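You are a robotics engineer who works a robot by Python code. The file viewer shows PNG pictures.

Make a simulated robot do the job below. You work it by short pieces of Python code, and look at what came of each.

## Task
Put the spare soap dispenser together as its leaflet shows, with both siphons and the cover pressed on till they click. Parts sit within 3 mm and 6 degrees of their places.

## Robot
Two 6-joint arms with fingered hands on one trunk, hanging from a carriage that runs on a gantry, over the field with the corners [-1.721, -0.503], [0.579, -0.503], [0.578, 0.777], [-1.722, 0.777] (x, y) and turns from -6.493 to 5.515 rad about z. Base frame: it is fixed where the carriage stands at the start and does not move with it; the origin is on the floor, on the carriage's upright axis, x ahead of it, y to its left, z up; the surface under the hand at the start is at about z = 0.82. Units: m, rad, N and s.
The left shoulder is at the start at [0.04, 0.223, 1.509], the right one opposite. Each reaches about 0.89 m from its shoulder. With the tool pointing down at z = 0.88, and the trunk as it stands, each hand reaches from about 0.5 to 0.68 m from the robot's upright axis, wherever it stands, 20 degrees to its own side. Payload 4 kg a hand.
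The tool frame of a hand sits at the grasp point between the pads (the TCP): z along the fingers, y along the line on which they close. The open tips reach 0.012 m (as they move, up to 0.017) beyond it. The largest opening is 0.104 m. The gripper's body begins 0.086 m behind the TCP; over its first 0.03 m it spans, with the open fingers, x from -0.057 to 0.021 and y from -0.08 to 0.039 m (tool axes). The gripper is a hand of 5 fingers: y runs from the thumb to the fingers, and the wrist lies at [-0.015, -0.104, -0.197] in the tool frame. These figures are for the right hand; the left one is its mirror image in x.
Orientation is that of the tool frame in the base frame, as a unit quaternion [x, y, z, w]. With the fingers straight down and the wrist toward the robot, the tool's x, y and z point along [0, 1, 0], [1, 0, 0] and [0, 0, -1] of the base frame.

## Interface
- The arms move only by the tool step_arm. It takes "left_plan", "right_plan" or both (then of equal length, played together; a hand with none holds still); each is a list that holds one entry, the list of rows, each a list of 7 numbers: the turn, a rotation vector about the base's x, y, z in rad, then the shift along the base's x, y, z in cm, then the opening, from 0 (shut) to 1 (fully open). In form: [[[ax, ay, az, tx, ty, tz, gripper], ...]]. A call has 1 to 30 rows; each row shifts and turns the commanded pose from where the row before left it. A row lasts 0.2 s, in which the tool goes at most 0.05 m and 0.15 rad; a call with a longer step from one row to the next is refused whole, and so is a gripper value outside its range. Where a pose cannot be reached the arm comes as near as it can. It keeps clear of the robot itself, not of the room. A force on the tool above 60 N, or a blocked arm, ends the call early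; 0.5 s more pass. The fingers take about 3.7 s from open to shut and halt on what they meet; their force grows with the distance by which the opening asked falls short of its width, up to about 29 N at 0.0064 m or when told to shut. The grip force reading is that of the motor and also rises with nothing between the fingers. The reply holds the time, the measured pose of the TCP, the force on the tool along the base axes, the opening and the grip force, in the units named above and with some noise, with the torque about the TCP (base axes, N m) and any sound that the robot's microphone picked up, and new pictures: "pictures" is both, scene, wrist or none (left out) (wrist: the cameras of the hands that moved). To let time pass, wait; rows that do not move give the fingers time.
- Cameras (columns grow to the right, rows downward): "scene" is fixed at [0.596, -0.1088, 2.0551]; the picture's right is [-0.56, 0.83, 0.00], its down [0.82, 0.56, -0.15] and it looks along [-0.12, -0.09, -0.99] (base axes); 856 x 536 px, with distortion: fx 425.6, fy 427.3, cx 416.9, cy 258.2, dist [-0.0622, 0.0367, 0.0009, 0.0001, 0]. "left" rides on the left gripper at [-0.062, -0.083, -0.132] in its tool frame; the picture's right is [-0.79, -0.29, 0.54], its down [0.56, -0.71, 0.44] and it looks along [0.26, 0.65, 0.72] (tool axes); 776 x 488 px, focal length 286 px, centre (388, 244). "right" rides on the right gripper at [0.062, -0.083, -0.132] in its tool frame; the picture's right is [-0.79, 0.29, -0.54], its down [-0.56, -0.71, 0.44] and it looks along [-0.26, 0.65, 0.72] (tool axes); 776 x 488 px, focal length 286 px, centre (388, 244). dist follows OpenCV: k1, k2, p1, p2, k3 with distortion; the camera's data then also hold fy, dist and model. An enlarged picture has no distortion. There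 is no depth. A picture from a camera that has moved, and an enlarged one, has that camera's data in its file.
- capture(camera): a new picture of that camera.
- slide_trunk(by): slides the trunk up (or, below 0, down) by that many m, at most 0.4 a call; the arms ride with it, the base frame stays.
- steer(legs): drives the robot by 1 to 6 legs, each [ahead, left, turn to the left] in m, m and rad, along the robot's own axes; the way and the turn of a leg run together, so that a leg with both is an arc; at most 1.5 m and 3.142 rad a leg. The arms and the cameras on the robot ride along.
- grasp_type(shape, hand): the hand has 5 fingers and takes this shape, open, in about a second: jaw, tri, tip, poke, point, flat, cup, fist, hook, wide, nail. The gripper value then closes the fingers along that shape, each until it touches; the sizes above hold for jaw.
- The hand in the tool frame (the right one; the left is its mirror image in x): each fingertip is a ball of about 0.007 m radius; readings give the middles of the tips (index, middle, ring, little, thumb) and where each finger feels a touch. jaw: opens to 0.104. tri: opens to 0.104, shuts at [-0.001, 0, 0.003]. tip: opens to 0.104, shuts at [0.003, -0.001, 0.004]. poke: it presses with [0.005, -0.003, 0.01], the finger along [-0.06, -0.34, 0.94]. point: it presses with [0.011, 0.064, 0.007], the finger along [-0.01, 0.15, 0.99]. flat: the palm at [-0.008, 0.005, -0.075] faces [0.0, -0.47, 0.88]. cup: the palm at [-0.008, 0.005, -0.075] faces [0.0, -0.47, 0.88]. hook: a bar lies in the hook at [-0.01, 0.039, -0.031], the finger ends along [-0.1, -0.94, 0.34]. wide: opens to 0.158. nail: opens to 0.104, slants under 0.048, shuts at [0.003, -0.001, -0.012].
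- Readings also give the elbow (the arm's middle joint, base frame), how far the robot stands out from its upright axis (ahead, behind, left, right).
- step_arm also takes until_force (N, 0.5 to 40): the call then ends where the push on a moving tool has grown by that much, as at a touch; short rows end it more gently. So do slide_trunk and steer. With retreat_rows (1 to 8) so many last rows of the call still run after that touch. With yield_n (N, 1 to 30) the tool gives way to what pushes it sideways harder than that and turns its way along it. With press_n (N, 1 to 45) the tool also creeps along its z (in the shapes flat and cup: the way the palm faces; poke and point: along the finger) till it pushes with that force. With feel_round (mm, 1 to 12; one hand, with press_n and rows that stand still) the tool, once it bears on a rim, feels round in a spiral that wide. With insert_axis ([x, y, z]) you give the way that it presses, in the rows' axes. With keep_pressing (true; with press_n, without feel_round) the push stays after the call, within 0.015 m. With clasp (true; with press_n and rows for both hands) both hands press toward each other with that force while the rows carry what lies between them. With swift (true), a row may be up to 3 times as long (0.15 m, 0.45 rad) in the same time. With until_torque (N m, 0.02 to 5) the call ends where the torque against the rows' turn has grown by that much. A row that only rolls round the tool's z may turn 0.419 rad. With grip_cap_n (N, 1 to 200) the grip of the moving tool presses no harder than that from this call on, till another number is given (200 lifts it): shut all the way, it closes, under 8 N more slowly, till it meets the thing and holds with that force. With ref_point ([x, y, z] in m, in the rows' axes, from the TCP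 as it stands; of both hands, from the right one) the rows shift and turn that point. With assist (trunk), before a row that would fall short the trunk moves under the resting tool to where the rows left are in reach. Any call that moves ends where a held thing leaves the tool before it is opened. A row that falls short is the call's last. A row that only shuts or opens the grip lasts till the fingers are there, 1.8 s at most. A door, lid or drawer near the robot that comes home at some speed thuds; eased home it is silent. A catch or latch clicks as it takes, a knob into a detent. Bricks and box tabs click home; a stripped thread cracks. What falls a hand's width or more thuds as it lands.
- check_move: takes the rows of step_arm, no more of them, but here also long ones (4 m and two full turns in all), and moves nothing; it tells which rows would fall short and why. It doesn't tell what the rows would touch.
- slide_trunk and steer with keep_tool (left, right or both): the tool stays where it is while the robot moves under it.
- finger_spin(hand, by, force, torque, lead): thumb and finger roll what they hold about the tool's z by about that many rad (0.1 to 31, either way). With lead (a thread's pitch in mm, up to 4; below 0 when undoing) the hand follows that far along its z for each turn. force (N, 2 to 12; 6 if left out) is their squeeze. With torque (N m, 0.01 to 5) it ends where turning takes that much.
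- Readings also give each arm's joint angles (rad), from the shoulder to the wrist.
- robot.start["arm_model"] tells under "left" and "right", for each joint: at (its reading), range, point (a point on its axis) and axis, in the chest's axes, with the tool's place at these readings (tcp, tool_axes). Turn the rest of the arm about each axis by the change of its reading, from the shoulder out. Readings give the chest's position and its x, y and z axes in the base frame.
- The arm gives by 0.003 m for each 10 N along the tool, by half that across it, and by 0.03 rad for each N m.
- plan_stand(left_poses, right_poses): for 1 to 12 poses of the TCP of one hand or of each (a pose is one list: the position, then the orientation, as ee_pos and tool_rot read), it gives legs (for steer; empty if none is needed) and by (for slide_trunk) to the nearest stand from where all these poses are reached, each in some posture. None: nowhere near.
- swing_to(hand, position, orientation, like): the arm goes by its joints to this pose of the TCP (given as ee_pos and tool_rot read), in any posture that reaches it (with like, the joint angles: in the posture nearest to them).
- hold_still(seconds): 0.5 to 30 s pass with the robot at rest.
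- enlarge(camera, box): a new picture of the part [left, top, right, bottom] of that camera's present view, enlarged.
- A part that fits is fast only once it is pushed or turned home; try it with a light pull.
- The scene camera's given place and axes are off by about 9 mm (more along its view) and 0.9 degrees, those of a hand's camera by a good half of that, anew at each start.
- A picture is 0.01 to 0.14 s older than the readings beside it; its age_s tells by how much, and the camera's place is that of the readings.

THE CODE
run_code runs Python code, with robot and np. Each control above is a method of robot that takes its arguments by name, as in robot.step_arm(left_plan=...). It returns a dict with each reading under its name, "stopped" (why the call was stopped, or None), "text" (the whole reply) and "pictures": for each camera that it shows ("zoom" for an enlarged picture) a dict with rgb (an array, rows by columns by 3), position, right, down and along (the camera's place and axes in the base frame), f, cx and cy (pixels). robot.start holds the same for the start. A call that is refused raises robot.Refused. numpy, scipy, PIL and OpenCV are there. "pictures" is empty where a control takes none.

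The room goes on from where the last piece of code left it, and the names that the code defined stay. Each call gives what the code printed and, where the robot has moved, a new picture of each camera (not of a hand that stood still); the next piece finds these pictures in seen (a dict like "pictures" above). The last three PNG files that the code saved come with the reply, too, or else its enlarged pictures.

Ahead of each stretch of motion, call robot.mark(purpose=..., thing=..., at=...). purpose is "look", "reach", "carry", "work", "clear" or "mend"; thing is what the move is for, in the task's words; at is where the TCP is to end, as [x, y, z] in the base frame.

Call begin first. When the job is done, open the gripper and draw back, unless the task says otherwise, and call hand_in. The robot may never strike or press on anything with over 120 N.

Request:
begin()

```text
The code runs in /workdir/runs/start0.
time_s: 0.0
left_ee_pos: [0.5918, 0.4242, 1.0495]
left_tool_rot: [0.707, 0.707, 0.0, 0.0]
left_force: [0.3, -0.1, -0.5]
left_torque: [0.0, -0.02, -0.03]
left_grip_width: 0.1035
left_finger_force: 0.1
left_shape: jaw
left_fingertips: [[-0.0116, 0.0582, 0.0025], [0.0099, 0.0595, 0.0041], [0.0312, 0.0594, -0.0004], [0.0554, 0.0546, -0.018], [0.0005, -0.0592, 0.002]]
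left_joint angles: [0.37, 0.363, 0.0, 1.375, 0.391, -1.114, -0.077]
left_elbow: [0.1855, 0.3451, 1.2219]
right_ee_pos: [0.256, -0.3687, 1.05]
right_tool_rot: [0.706, 0.708, 0.0, -0.001]
right_force: [-0.4, 0.4, 0.0]
right_torque: [0.0, 0.01, 0.02]
right_grip_width: 0.1036
right_finger_force: 0.0
right_shape: jaw
right_fingertips: [[0.0113, 0.058, 0.0034], [-0.0095, 0.0582, 0.0038], [-0.031, 0.0595, 0.0005], [-0.0548, 0.0554, -0.0181], [0.0, -0.059, 0.0017]]
right_joint angles: [-0.962, 0.852, 0.0, 2.299, -0.04, -0.703, 0.883]
right_elbow: [-0.1305, -0.4818, 1.3558]
trunk travel left (down, up): [-0.762, 0.038]
robot x, y, heading: [0.0012, -0.0009, -0.001]
stands out: [0.668, 0.206, 0.487, 0.563]
chest position: [0.0005, -0.0003, 1.5092]
chest axes: [[1.0, 0.0, 0.0], [0.0, 1.0, 0.0], [0.0, 0.0, 1.0]]
at 0 s; pictures: scene, right, left
```

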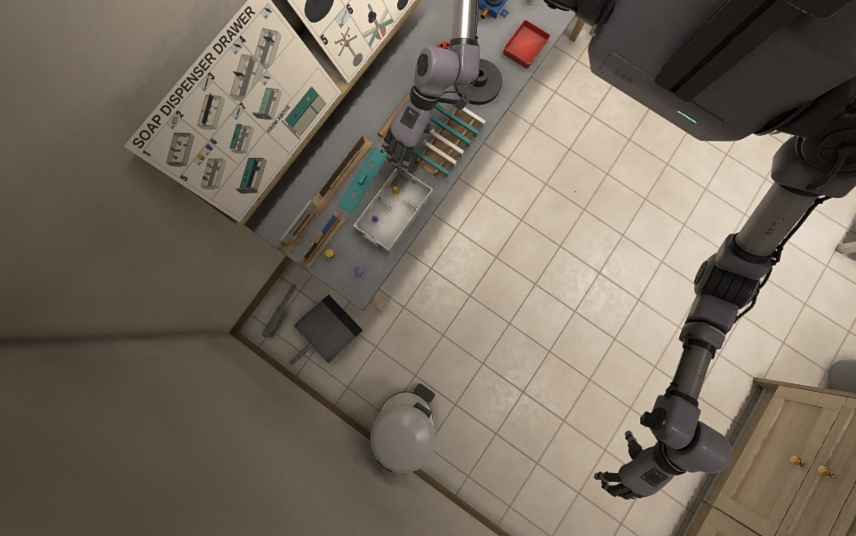

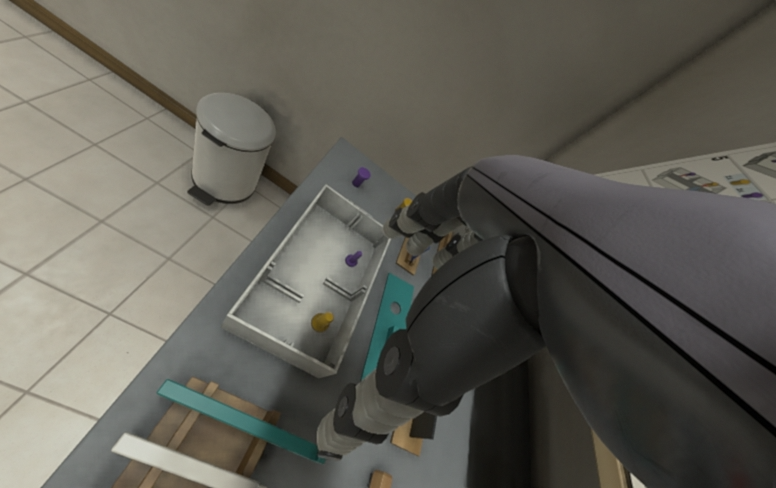

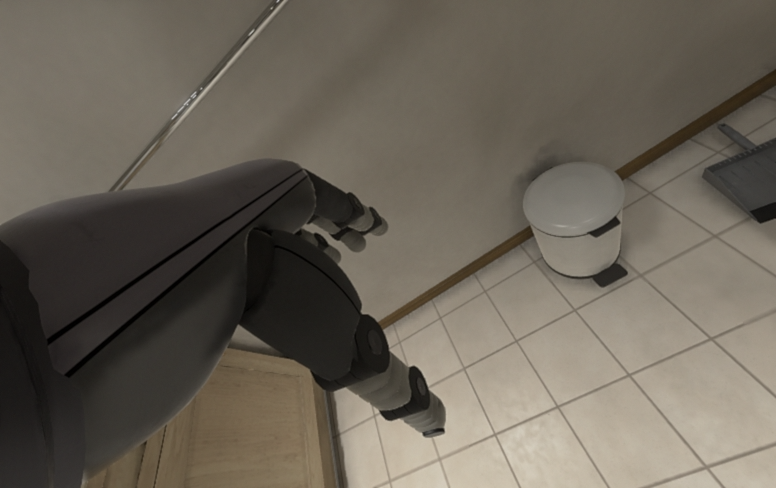

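```python
print(robot.start.keys())
print(robot.start['arm_model'])
r=robot.enlarge('scene',[115,0,345,230])
print(r['text'])
print({k:(v if k!='rgb' else v.shape) for k,v in r['pictures']['zoom'].items()})
r=robot.enlarge('scene',[270,90,500,320])
```

```text
dict_keys(['stopped', 'text', 'time_s', 'left_ee_pos', 'left_tool_rot', 'left_force', 'left_torque', 'left_grip_width', 'left_finger_force', 'left_shape', 'left_fingertips', 'left_joint angles', 'left_elbow', 'right_ee_pos', 'right_tool_rot', 'right_force', 'right_torque', 'right_grip_width', 'right_finger_force', 'right_shape', 'right_fingertips', 'right_joint angles', 'right_elbow', 'trunk travel left (down, up)', 'robot x, y, heading', 'stands out', 'chest position', 'chest axes', 'pictures', 'arm_model'])
{'left': {'at': [0.37018, 0.36355, 0.0, 1.37567, 0.39113, -1.11352, -0.07697], 'range': [[-1.15192, 2.96706], [-0.40143, 2.56563], [0.0, 0.0], [0.03491, 2.51327], [-2.86234, 2.86234], [-2.00713, 2.00713], [-3.00197, 3.00197]], 'point': [[0.04, 0.1524, 0.0], [0.04, 0.223, 0.0], [0.0749, 0.2597, -0.0899], [0.1846, 0.3454, -0.2889], [0.286, 0.3627, -0.2985], [0.4881, 0.4396, -0.2623], [0.5212, 0.4396, -0.3062]], 'axis': [[0.0, -1.0, 0.0], [0.9323, 0.0, 0.3618], [0.0, 0.0, 0.0], [0.1287, -0.9346, -0.3315], [-0.9801, -0.069, -0.186], [0.0614, -0.997, 0.0462], [-0.6019, -0.0001, 0.7986]], 'slides': [False, False, False, False, False, False, False], 'tcp': [0.5925, 0.4246, -0.4596], 'tool_axes': [[0.0, 1.0, 0.0001], [1.0, 0.0, 0.0001], [0.0001, 0.0001, -1.0]]}, 'right': {'at': [-0.96133, 0.85207, 0.0, 2.2979, -0.04049, -0.7025, 0.88226], 'range': [[-1.15192, 2.96706], [-0.40143, 2.56563], [0.0, 0.0], [0.03491, 2.51327], [-2.86234, 2.86234], [-2.00713, 2.00713], [-3.00197, 3.00197]], 'point': [[0.04, -0.1523, 0.0], [0.04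, -0.223, 0.0], [-0.0157, -0.3007, -0.0389], [-0.1284, -0.482, -0.1545], [-0.0514, -0.4496, -0.2153], [0.1525, -0.3842, -0.2623], [0.1855, -0.3842, -0.3062]], 'axis': [[0.0, -1.0, 0.0], [-0.5725, 0.0, 0.8199], [0.0, 0.0, 0.0], [0.6171, -0.6584, 0.4309], [0.7865, 0.5003, -0.362], [0.6175, -0.6351, 0.4641], [0.6017, 0.0015, -0.7987]], 'slides': [False, False, False, False, False, False, False], 'tcp': [0.2569, -0.3689, -0.4596], 'tool_axes': [[-0.0012, 1.0, 0.001], [1.0, 0.0012, -0.0001], [-0.0001, 0.001, -1.0]]}}
Traceback (most recent call last):
  File "code1", line 3, in <module>
    r=robot.enlarge('scene',[115,0,345,230])
TypeError: Robot.__getattr__.<locals>.call() takes 0 positional arguments but 2 were given
at 0 s; pictures: none, as the robot has not moved
```

```python
r=robot.enlarge(camera='scene',box=[115,0,345,230])
print(r['text'])
print({k:(v if k!='rgb' else v.shape) for k,v in r['pictures']['zoom'].items()})
r=robot.enlarge(camera='scene',box=[270,90,500,320])
print({k:(v if k!='rgb' else v.shape) for k,v in robot.start['pictures']['scene'].items()})
```

```text
2.27 times; it has an f, cx and cy of its own
{'position': array([ 0.596 , -0.1088,  2.0551]), 'right': array([-0.5645,  0.8254,  0.    ]), 'down': array([ 0.816 ,  0.558 , -0.1509]), 'along': array([-0.1245, -0.0852, -0.9886]), 'f': 965.1, 'cx': 861.6, 'cy': 600.5, 'age_s': 0.092, 'rgb': (537, 856, 3)}
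{'position': array([ 0.596 , -0.1088,  2.0551]), 'right': array([-0.5645,  0.8254,  0.    ]), 'down': array([ 0.816 ,  0.558 , -0.1509]), 'along': array([-0.1245, -0.0852, -0.9886]), 'f': 425.6, 'cx': 416.9, 'cy': 258.2, 'fy': 427.3, 'dist': array([-0.0622,  0.0367,  0.0009,  0.0001,  0.    ]), 'model': 'radial', 'age_s': 0.092, 'rgb': (536, 856, 3)}
at 0 s; pictures: 002_zoom.png, 003_zoom.png
```

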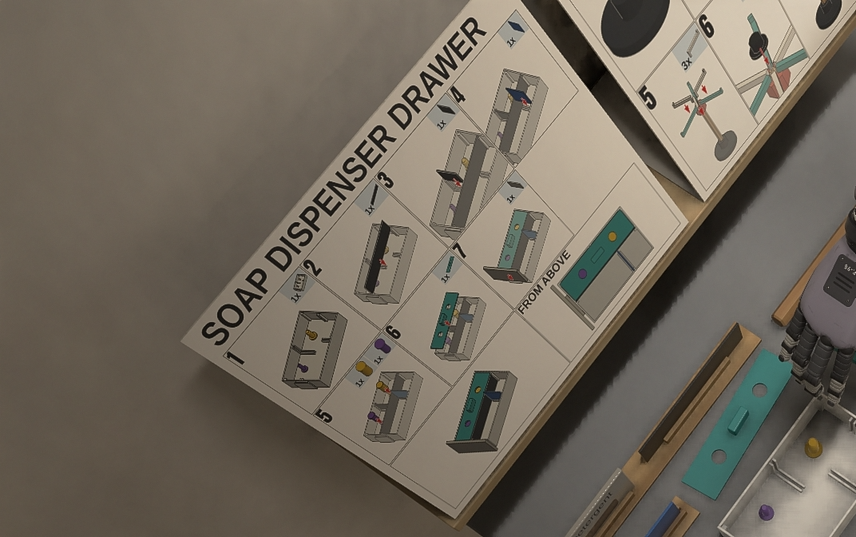

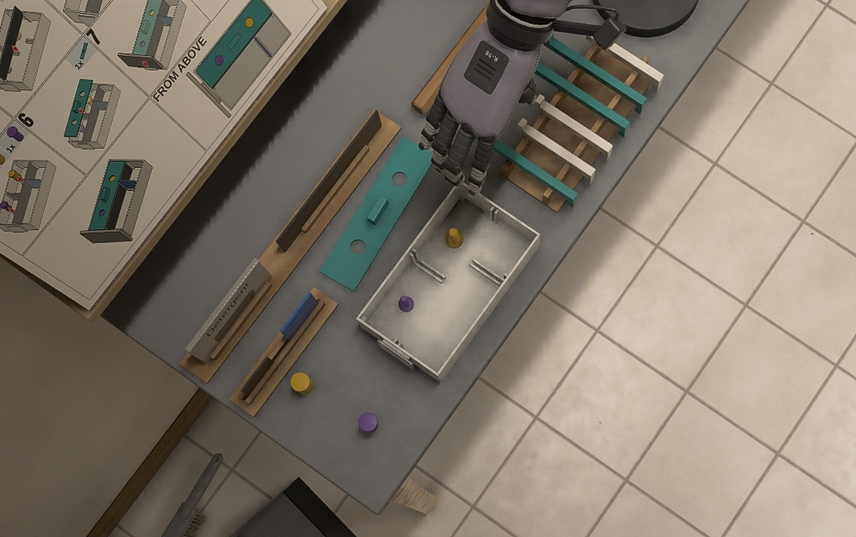

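```python
from PIL import Image
import cv2
def zoom(cam,box):
    return robot.enlarge(camera=cam,box=[int(b) for b in box])['pictures']['zoom']
def save(rgb,name,rot=0,scale=1):
    im=Image.fromarray(np.asarray(rgb).astype(np.uint8))
    if scale!=1: im=im.resize((int(im.width*scale),int(im.height*scale)),Image.LANCZOS)
    if rot: im=im.rotate(rot,Image.BICUBIC,expand=True)
    im.save(name)
a=zoom('scene',[130,105,274,195]); print(a['f'])
save(a['rgb'],'a.png',-55,1.3)
b=zoom('scene',[160,45,304,135]); save(b['rgb'],'b.png',-55,1.3)
c=zoom('scene',[195,0,339,90]); save(c['rgb'],'c.png',-55,1.3)
```

```text
2424.2
at 0 s; pictures: a.png, b.png, c.png
```

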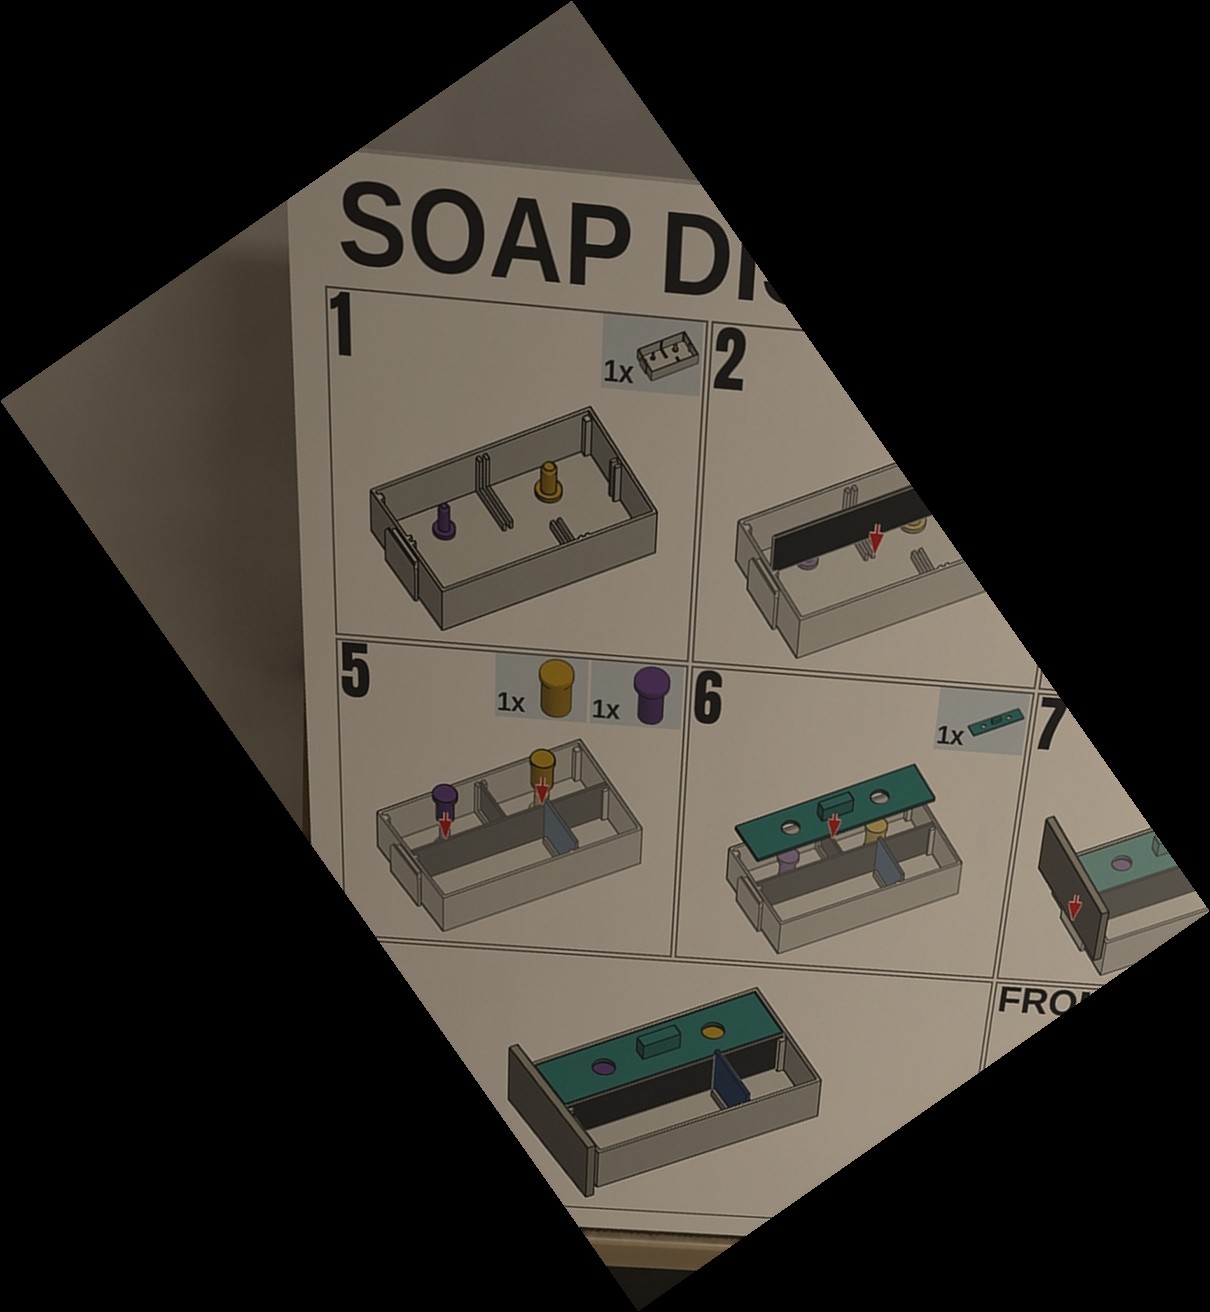

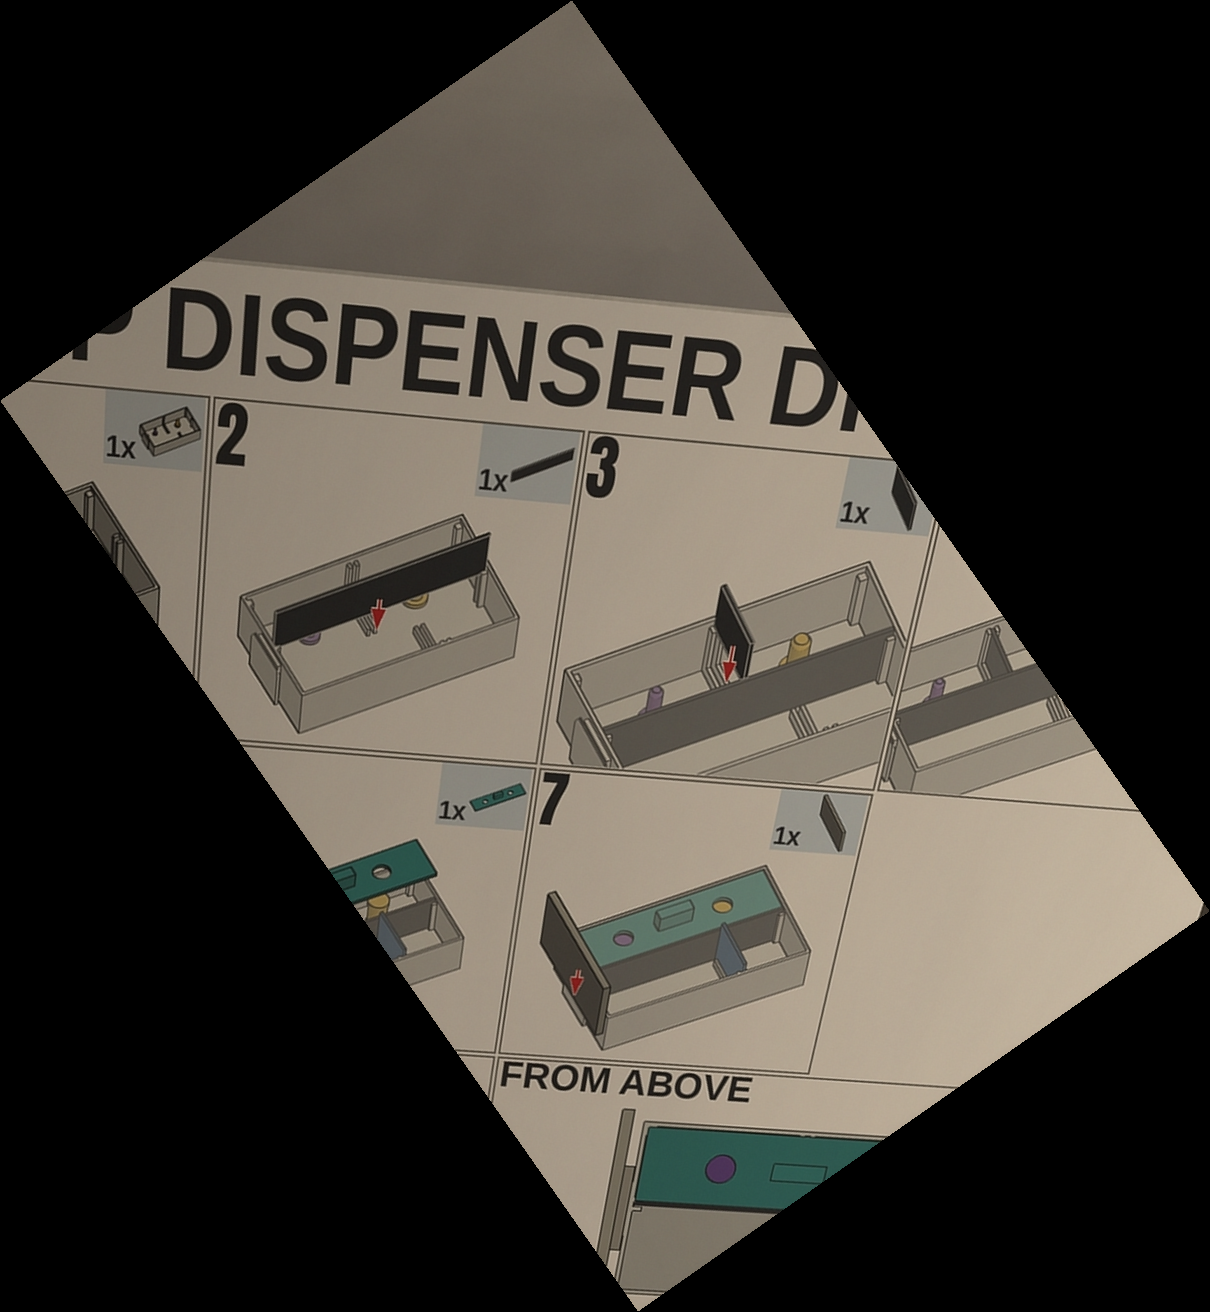

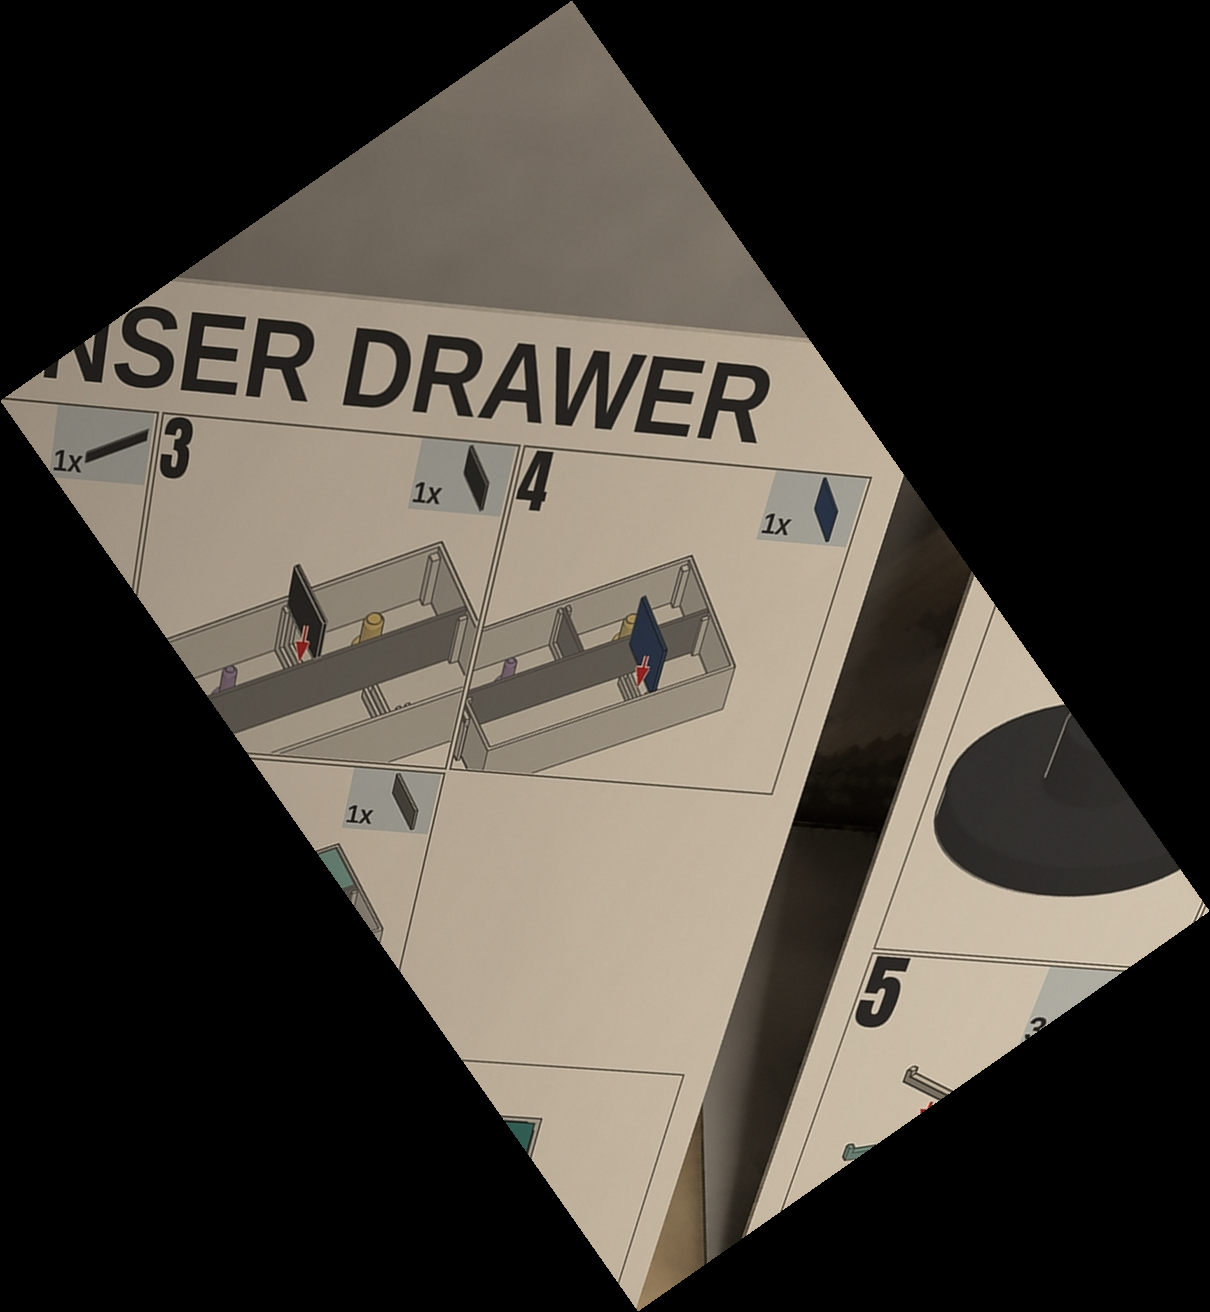

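```python
a=zoom('scene',[250,75,350,145]); print(a['f'])
save(a['rgb'],'a.png',-55,1.2)
b=zoom('scene',[340,165,444,260]); save(b['rgb'],'b.png',0,1.6)
c=zoom('scene',[270,185,380,285]); save(c['rgb'],'c.png',0,1.6)
Zs={'box':b,'small':c}
```

```text
3149.6
at 0 s; pictures: a.png, b.png, c.png
```

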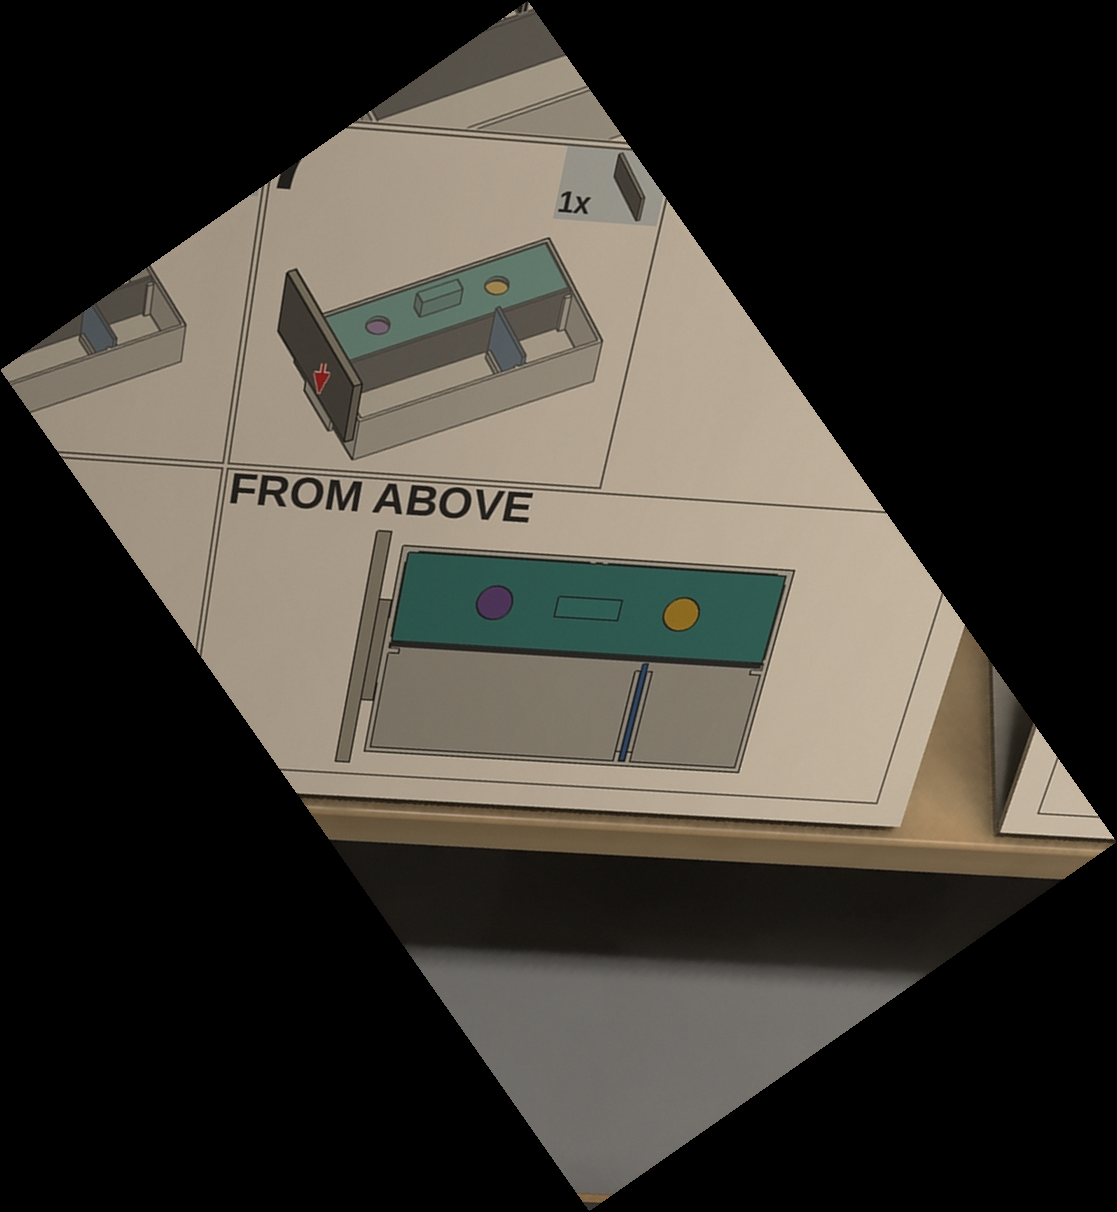

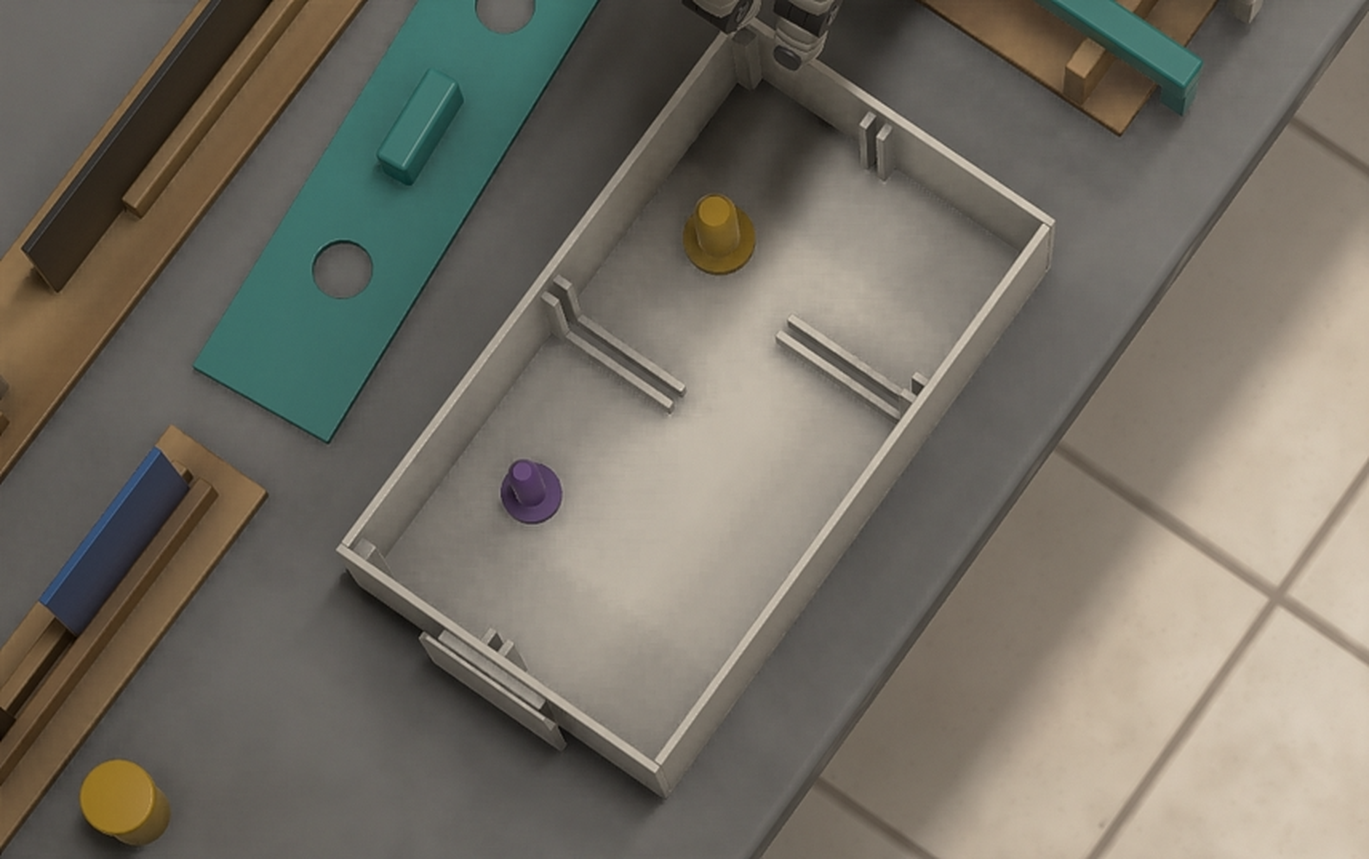

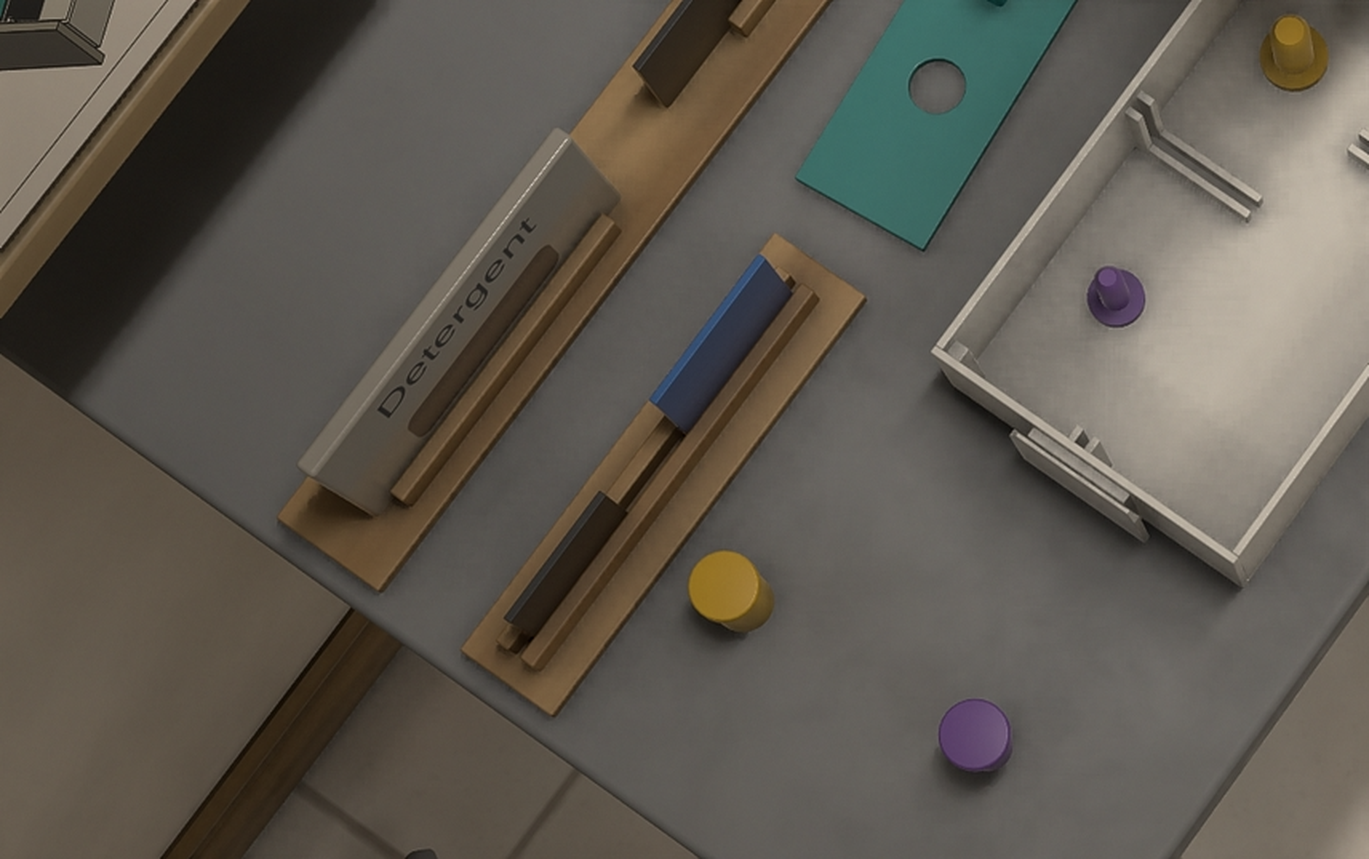

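```python
def ray(p,u,v):
    if p.get('dist') is not None and np.any(np.asarray(p.get('dist'))!=0):
        K=np.array([[p['f'],0,p['cx']],[0,p.get('fy',p['f']),p['cy']],[0,0,1]])
        x,y=cv2.undistortPoints(np.array([[[u,v]]],float),K,np.asarray(p['dist'],float))[0,0]
    else:
        x=(u-p['cx'])/p['f'];y=(v-p['cy'])/p.get('fy',p['f'])
    d=np.asarray(p['right'])*x+np.asarray(p['down'])*y+np.asarray(p['along'])
    return np.asarray(p['position'],float),d/np.linalg.norm(d)
def onz(p,u,v,z):
    o,d=ray(p,u,v); return o+d*(z-o[2])/d[2]
def proj(p,X):
    d=np.asarray(X,float)-np.asarray(p['position'])
    z=d@np.asarray(p['along'])
    return np.stack([p['cx']+p['f']*(d@np.asarray(p['right']))/z,p['cy']+p.get('fy',p['f'])*(d@np.asarray(p['down']))/z],-1)
def tri(*obs):
    A=np.zeros((3,3));b=np.zeros(3);R=[]
    for p,u,v in obs:
        o,d=ray(p,u,v);M=np.eye(3)-np.outer(d,d);A+=M;b+=M@o;R.append((o,M))
    X=np.linalg.solve(A,b)
    return X,[round(float(np.linalg.norm(M@(X-o)))*1000,1) for o,M in R]
np.set_printoptions(precision=4,suppress=True,linewidth=160)
R0=zoom('right',[215,170,415,390]); save(R0['rgb'],'a.png',0,1.6)
print({k:(v if k!='rgb' else v.shape) for k,v in R0.items()})
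Zs['long']=zoom('scene',[305,125,415,220]); save(Zs['long']['rgb'],'b.png',0,1.6)
R0b=zoom('right',[320,130,480,290]); save(R0b['rgb'],'c.png',0,1.6)
```

```text
{'position': array([ 0.174 , -0.3083,  1.1829]), 'right': array([ 0.2886, -0.7886,  0.543 ]), 'down': array([-0.7056, -0.5585, -0.4362]), 'along': array([ 0.6473, -0.2572, -0.7176]), 'f': 634.2, 'cx': 549.9, 'cy': 164.1, 'age_s': 0.105, 'rgb': (488, 776, 3)}
at 0 s; pictures: a.png, b.png, c.png
```

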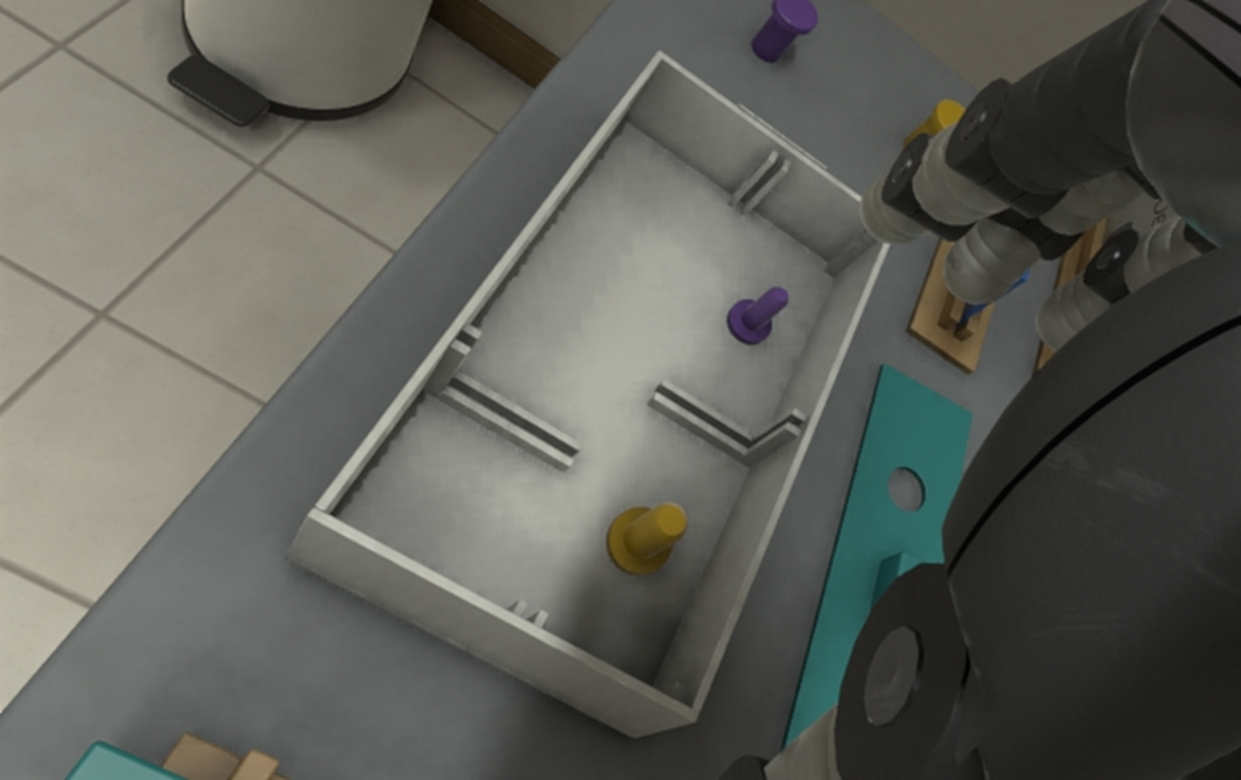

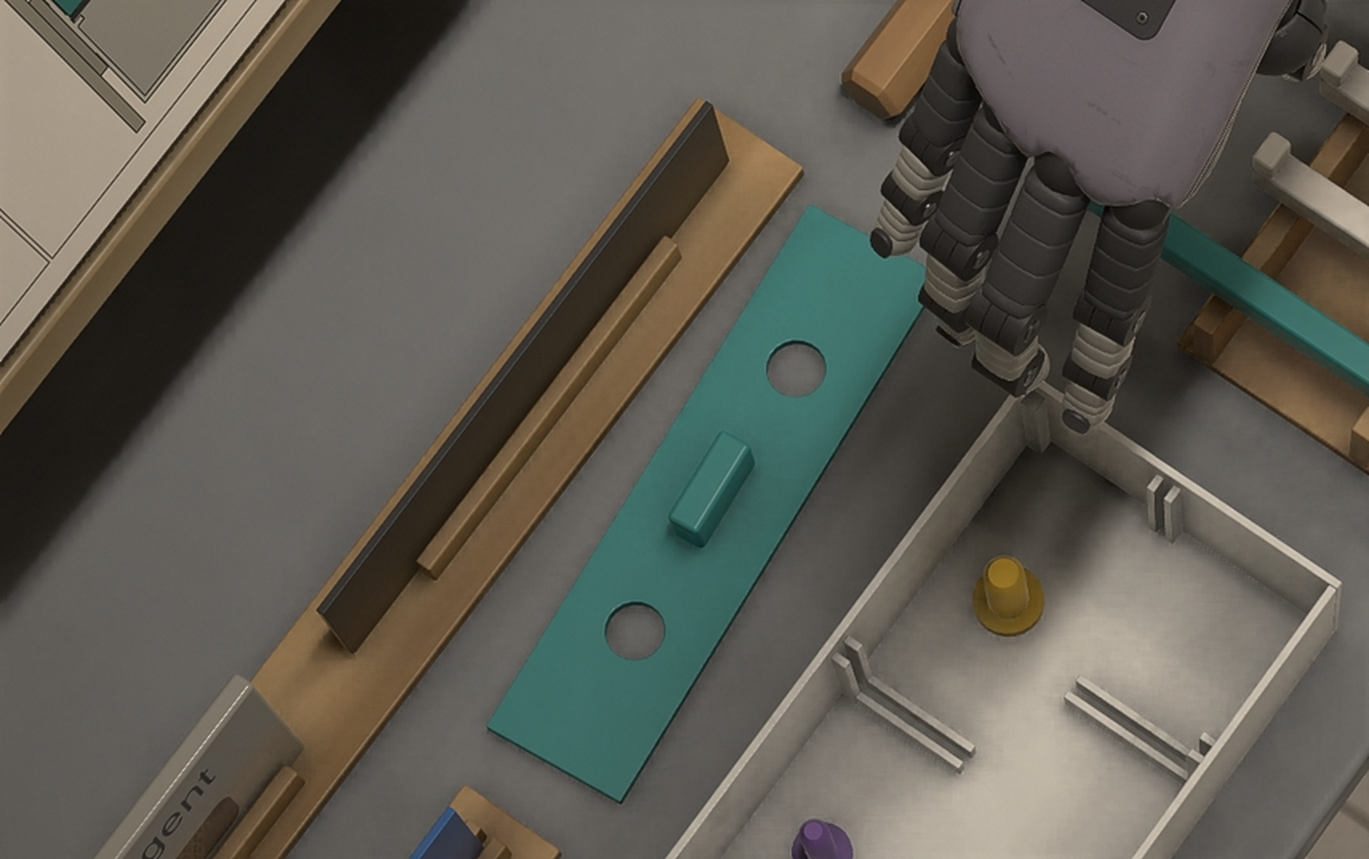

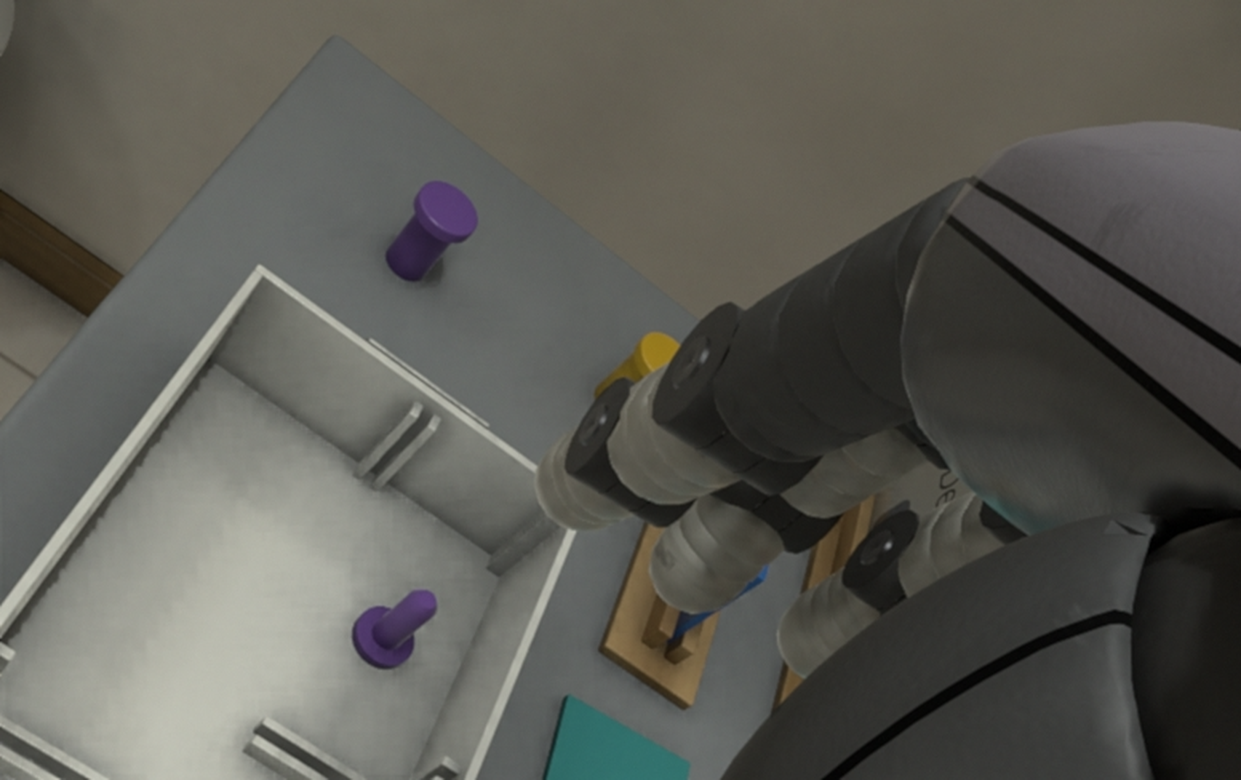

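```python
s=1.6
B=Zs['box'];S=Zs['small'];L=Zs['long']
def T(*o): return tri(*[(p,u/s,v/s) for p,u,v in o])
print('A',T((B,1055,222),(R0,310,512)))
print('B',T((B,661,768),(R0,660,51)))
print('Abot',T((B,1050,268),(R0,288,556)))
print('yel top',T((B,714,210),(R0,671,520)))
print('pur top',T((B,522,470),(R0,778,296)))
print('rail blue end1',T((B,777,335),(R0,579,450)))
print('rail dark end',T((B,686,390),(R0,649,402)))
print('cover corner',T((B,328,441),(R0,884,365)))
print('cover corner2',T((B,194,367),(R0,971,413)))
print('cover hole',T((B,342,269),(R0,906,489)))
print('pur siphon top',T((S,974,734),(R0b,446,208)))
print('rack corner',T((S,866,298),(R0b,601,648)))
def Z(p,u,v,z): return onz(p,u/s,v/s,z)
for n,p,u,v,z in [('long1',L,710,103,.865),('long2',L,321,612,.865),('blue1',S,762,257,.865),('blue2',S,654,402,.865),('dark1',S,602,493,.865),('dark2',S,508,619,.865),('front1',S,562,132,.89),('front2',S,306,470,.89),('yel',S,724,587,.86),('pur',S,974,734,.86),('handle',L,712,484,.84)]:
    print(n,Z(p,u,v,z))
p=robot.start['pictures']['scene']
for n,u,v,z in [('table corner',364,309,.82),('table corner2',246,226,.82),('table edge',575,18,.82),('leaf bot',240,223,.95),('leaf top',124,146,1.2)]:
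    print(n,onz(p,u,v,z))
```

```text
A (array([ 0.2576, -0.2904,  0.874 ]), [5.0, 5.0])
B (array([ 0.473 , -0.2919,  0.8776]), [4.2, 4.2])
Abot (array([ 0.2573, -0.2906,  0.8238]), [5.2, 5.2])
yel top (array([ 0.3118, -0.3839,  0.8655]), [4.2, 4.2])
pur top (array([ 0.4164, -0.3852,  0.8619]), [3.2, 3.2])
rail blue end1 (array([ 0.3288, -0.3494,  0.8369]), [4.5, 4.5])
rail dark end (array([ 0.3604, -0.3636,  0.8352]), [4.3, 4.3])
cover corner (array([ 0.4395, -0.4502,  0.8333]), [3.7, 3.7])
cover corner2 (array([ 0.444 , -0.5   ,  0.8346]), [3.1, 3.1])
cover hole (array([ 0.3897, -0.4792,  0.8357]), [3.2, 3.2])
pur siphon top (array([ 0.5684, -0.3316,  0.8596]), [2.4, 2.4])
rack corner (array([ 0.465 , -0.456 ,  0.8332]), [3.1, 3.1])
long1 [ 0.2347 -0.5518  0.865 ]
long2 [ 0.4479 -0.5546  0.865 ]
blue1 [ 0.4772 -0.4809  0.865 ]
blue2 [ 0.5378 -0.4814  0.865 ]
dark1 [ 0.5725 -0.4774  0.865 ]
dark2 [ 0.6243 -0.4778  0.865 ]
front1 [ 0.4827 -0.5528  0.89  ]
front2 [ 0.6214 -0.5538  0.89  ]
yel [ 0.5751 -0.4265  0.86  ]
pur [ 0.5683 -0.3291  0.86  ]
handle [ 0.3359 -0.4828  0.84  ]
table corner [ 0.6487 -0.2579  0.82  ]
table corner2 [ 0.6493 -0.6934  0.82  ]
table edge [-0.5112 -0.2358  0.82  ]
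leaf bot [ 0.6464 -0.6505  0.95  ]
leaf top [ 0.6444 -0.8465  1.2   ]
at 0 s; pictures: none, as the robot has not moved
```

```python
import time
def mosaic(cam,box,k=6):
    W,H=(856,536) if cam=='scene' else (776,488)
    w=int(W/k);h=int(H/k)
    l,t,r,b=box
    nx=max(1,int(np.ceil((r-l-w)/(w-8)))+1);ny=max(1,int(np.ceil((b-t-h)/(h-8)))+1)
    xs=np.linspace(l,r-w,nx) if nx>1 else [(l+r-w)/2]; ys=np.linspace(t,b-h,ny) if ny>1 else [(t+b-h)/2]
    tiles=[]
    for y in ys:
        for x in xs:
            x0=int(np.clip(round(x),0,W-w));y0=int(np.clip(round(y),0,H-h))
            tiles.append(zoom(cam,[x0,y0,x0+w,y0+h]))
    f=(425.6 if cam=='scene' else 286)*k
    x0=min(-p['cx']/p['f'] for p in tiles);x1=max((p['rgb'].shape[1]-p['cx'])/p['f'] for p in tiles)
    y0=min(-p['cy']/p['f'] for p in tiles);y1=max((p['rgb'].shape[0]-p['cy'])/p['f'] for p in tiles)
    cx=round(-x0*f);cy=round(-y0*f);Wm=int((x1-x0)*f);Hm=int((y1-y0)*f)
    acc=np.zeros((Hm,Wm,3),np.float32);ws=np.zeros((Hm,Wm),np.float32)
    for p in tiles:
        a=f/p['f']
        M=np.array([[a,0,cx-0.5-a*(p['cx']-0.5)],[0,a,cy-0.5-a*(p['cy']-0.5)]])
        hh,ww=p['rgb'].shape[:2]
        wt=np.minimum.outer(np.minimum(np.arange(hh),np.arange(hh)[::-1]),np.minimum(np.arange(ww),np.arange(ww)[::-1])).clip(0,30).astype(np.float32)
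        wt=cv2.warpAffine(wt,M,(Wm,Hm))
        acc+=cv2.warpAffine(p['rgb'].astype(np.float32),M,(Wm,Hm),flags=cv2.INTER_CUBIC,borderMode=cv2.BORDER_REPLICATE)*wt[...,None];ws+=wt
    out={k_:np.mean([p[k_] for p in tiles],0) for k_ in ['position','right','down','along']}
    out['pos_sd']=np.std([p['position'] for p in tiles],0);out['ax_sd']=np.std([p['along'] for p in tiles],0)
    out.update(f=f,cx=cx,cy=cy,rgb=(acc/np.maximum(ws,1e-3)[...,None]).clip(0,255).astype(np.uint8),cam=cam)
    return out
t=time.time()
S0=mosaic('scene',[270,125,445,290]);print(S0['rgb'].shape,time.time()-t)
W0=mosaic('right',[215,160,420,390]);print(W0['rgb'].shape,time.time()-t,W0['pos_sd'],W0['ax_sd'],W0['position'])
save(S0['rgb'],'S0.png');save(W0['rgb'],'W0.png')
```

```text
(999, 1064, 3) 6.161819696426392
(1381, 1230, 3) 14.120798587799072 [0. 0. 0.] [0. 0. 0.] [ 0.174  -0.3083  1.1829]
at 0 s; pictures: S0.png, W0.png
```

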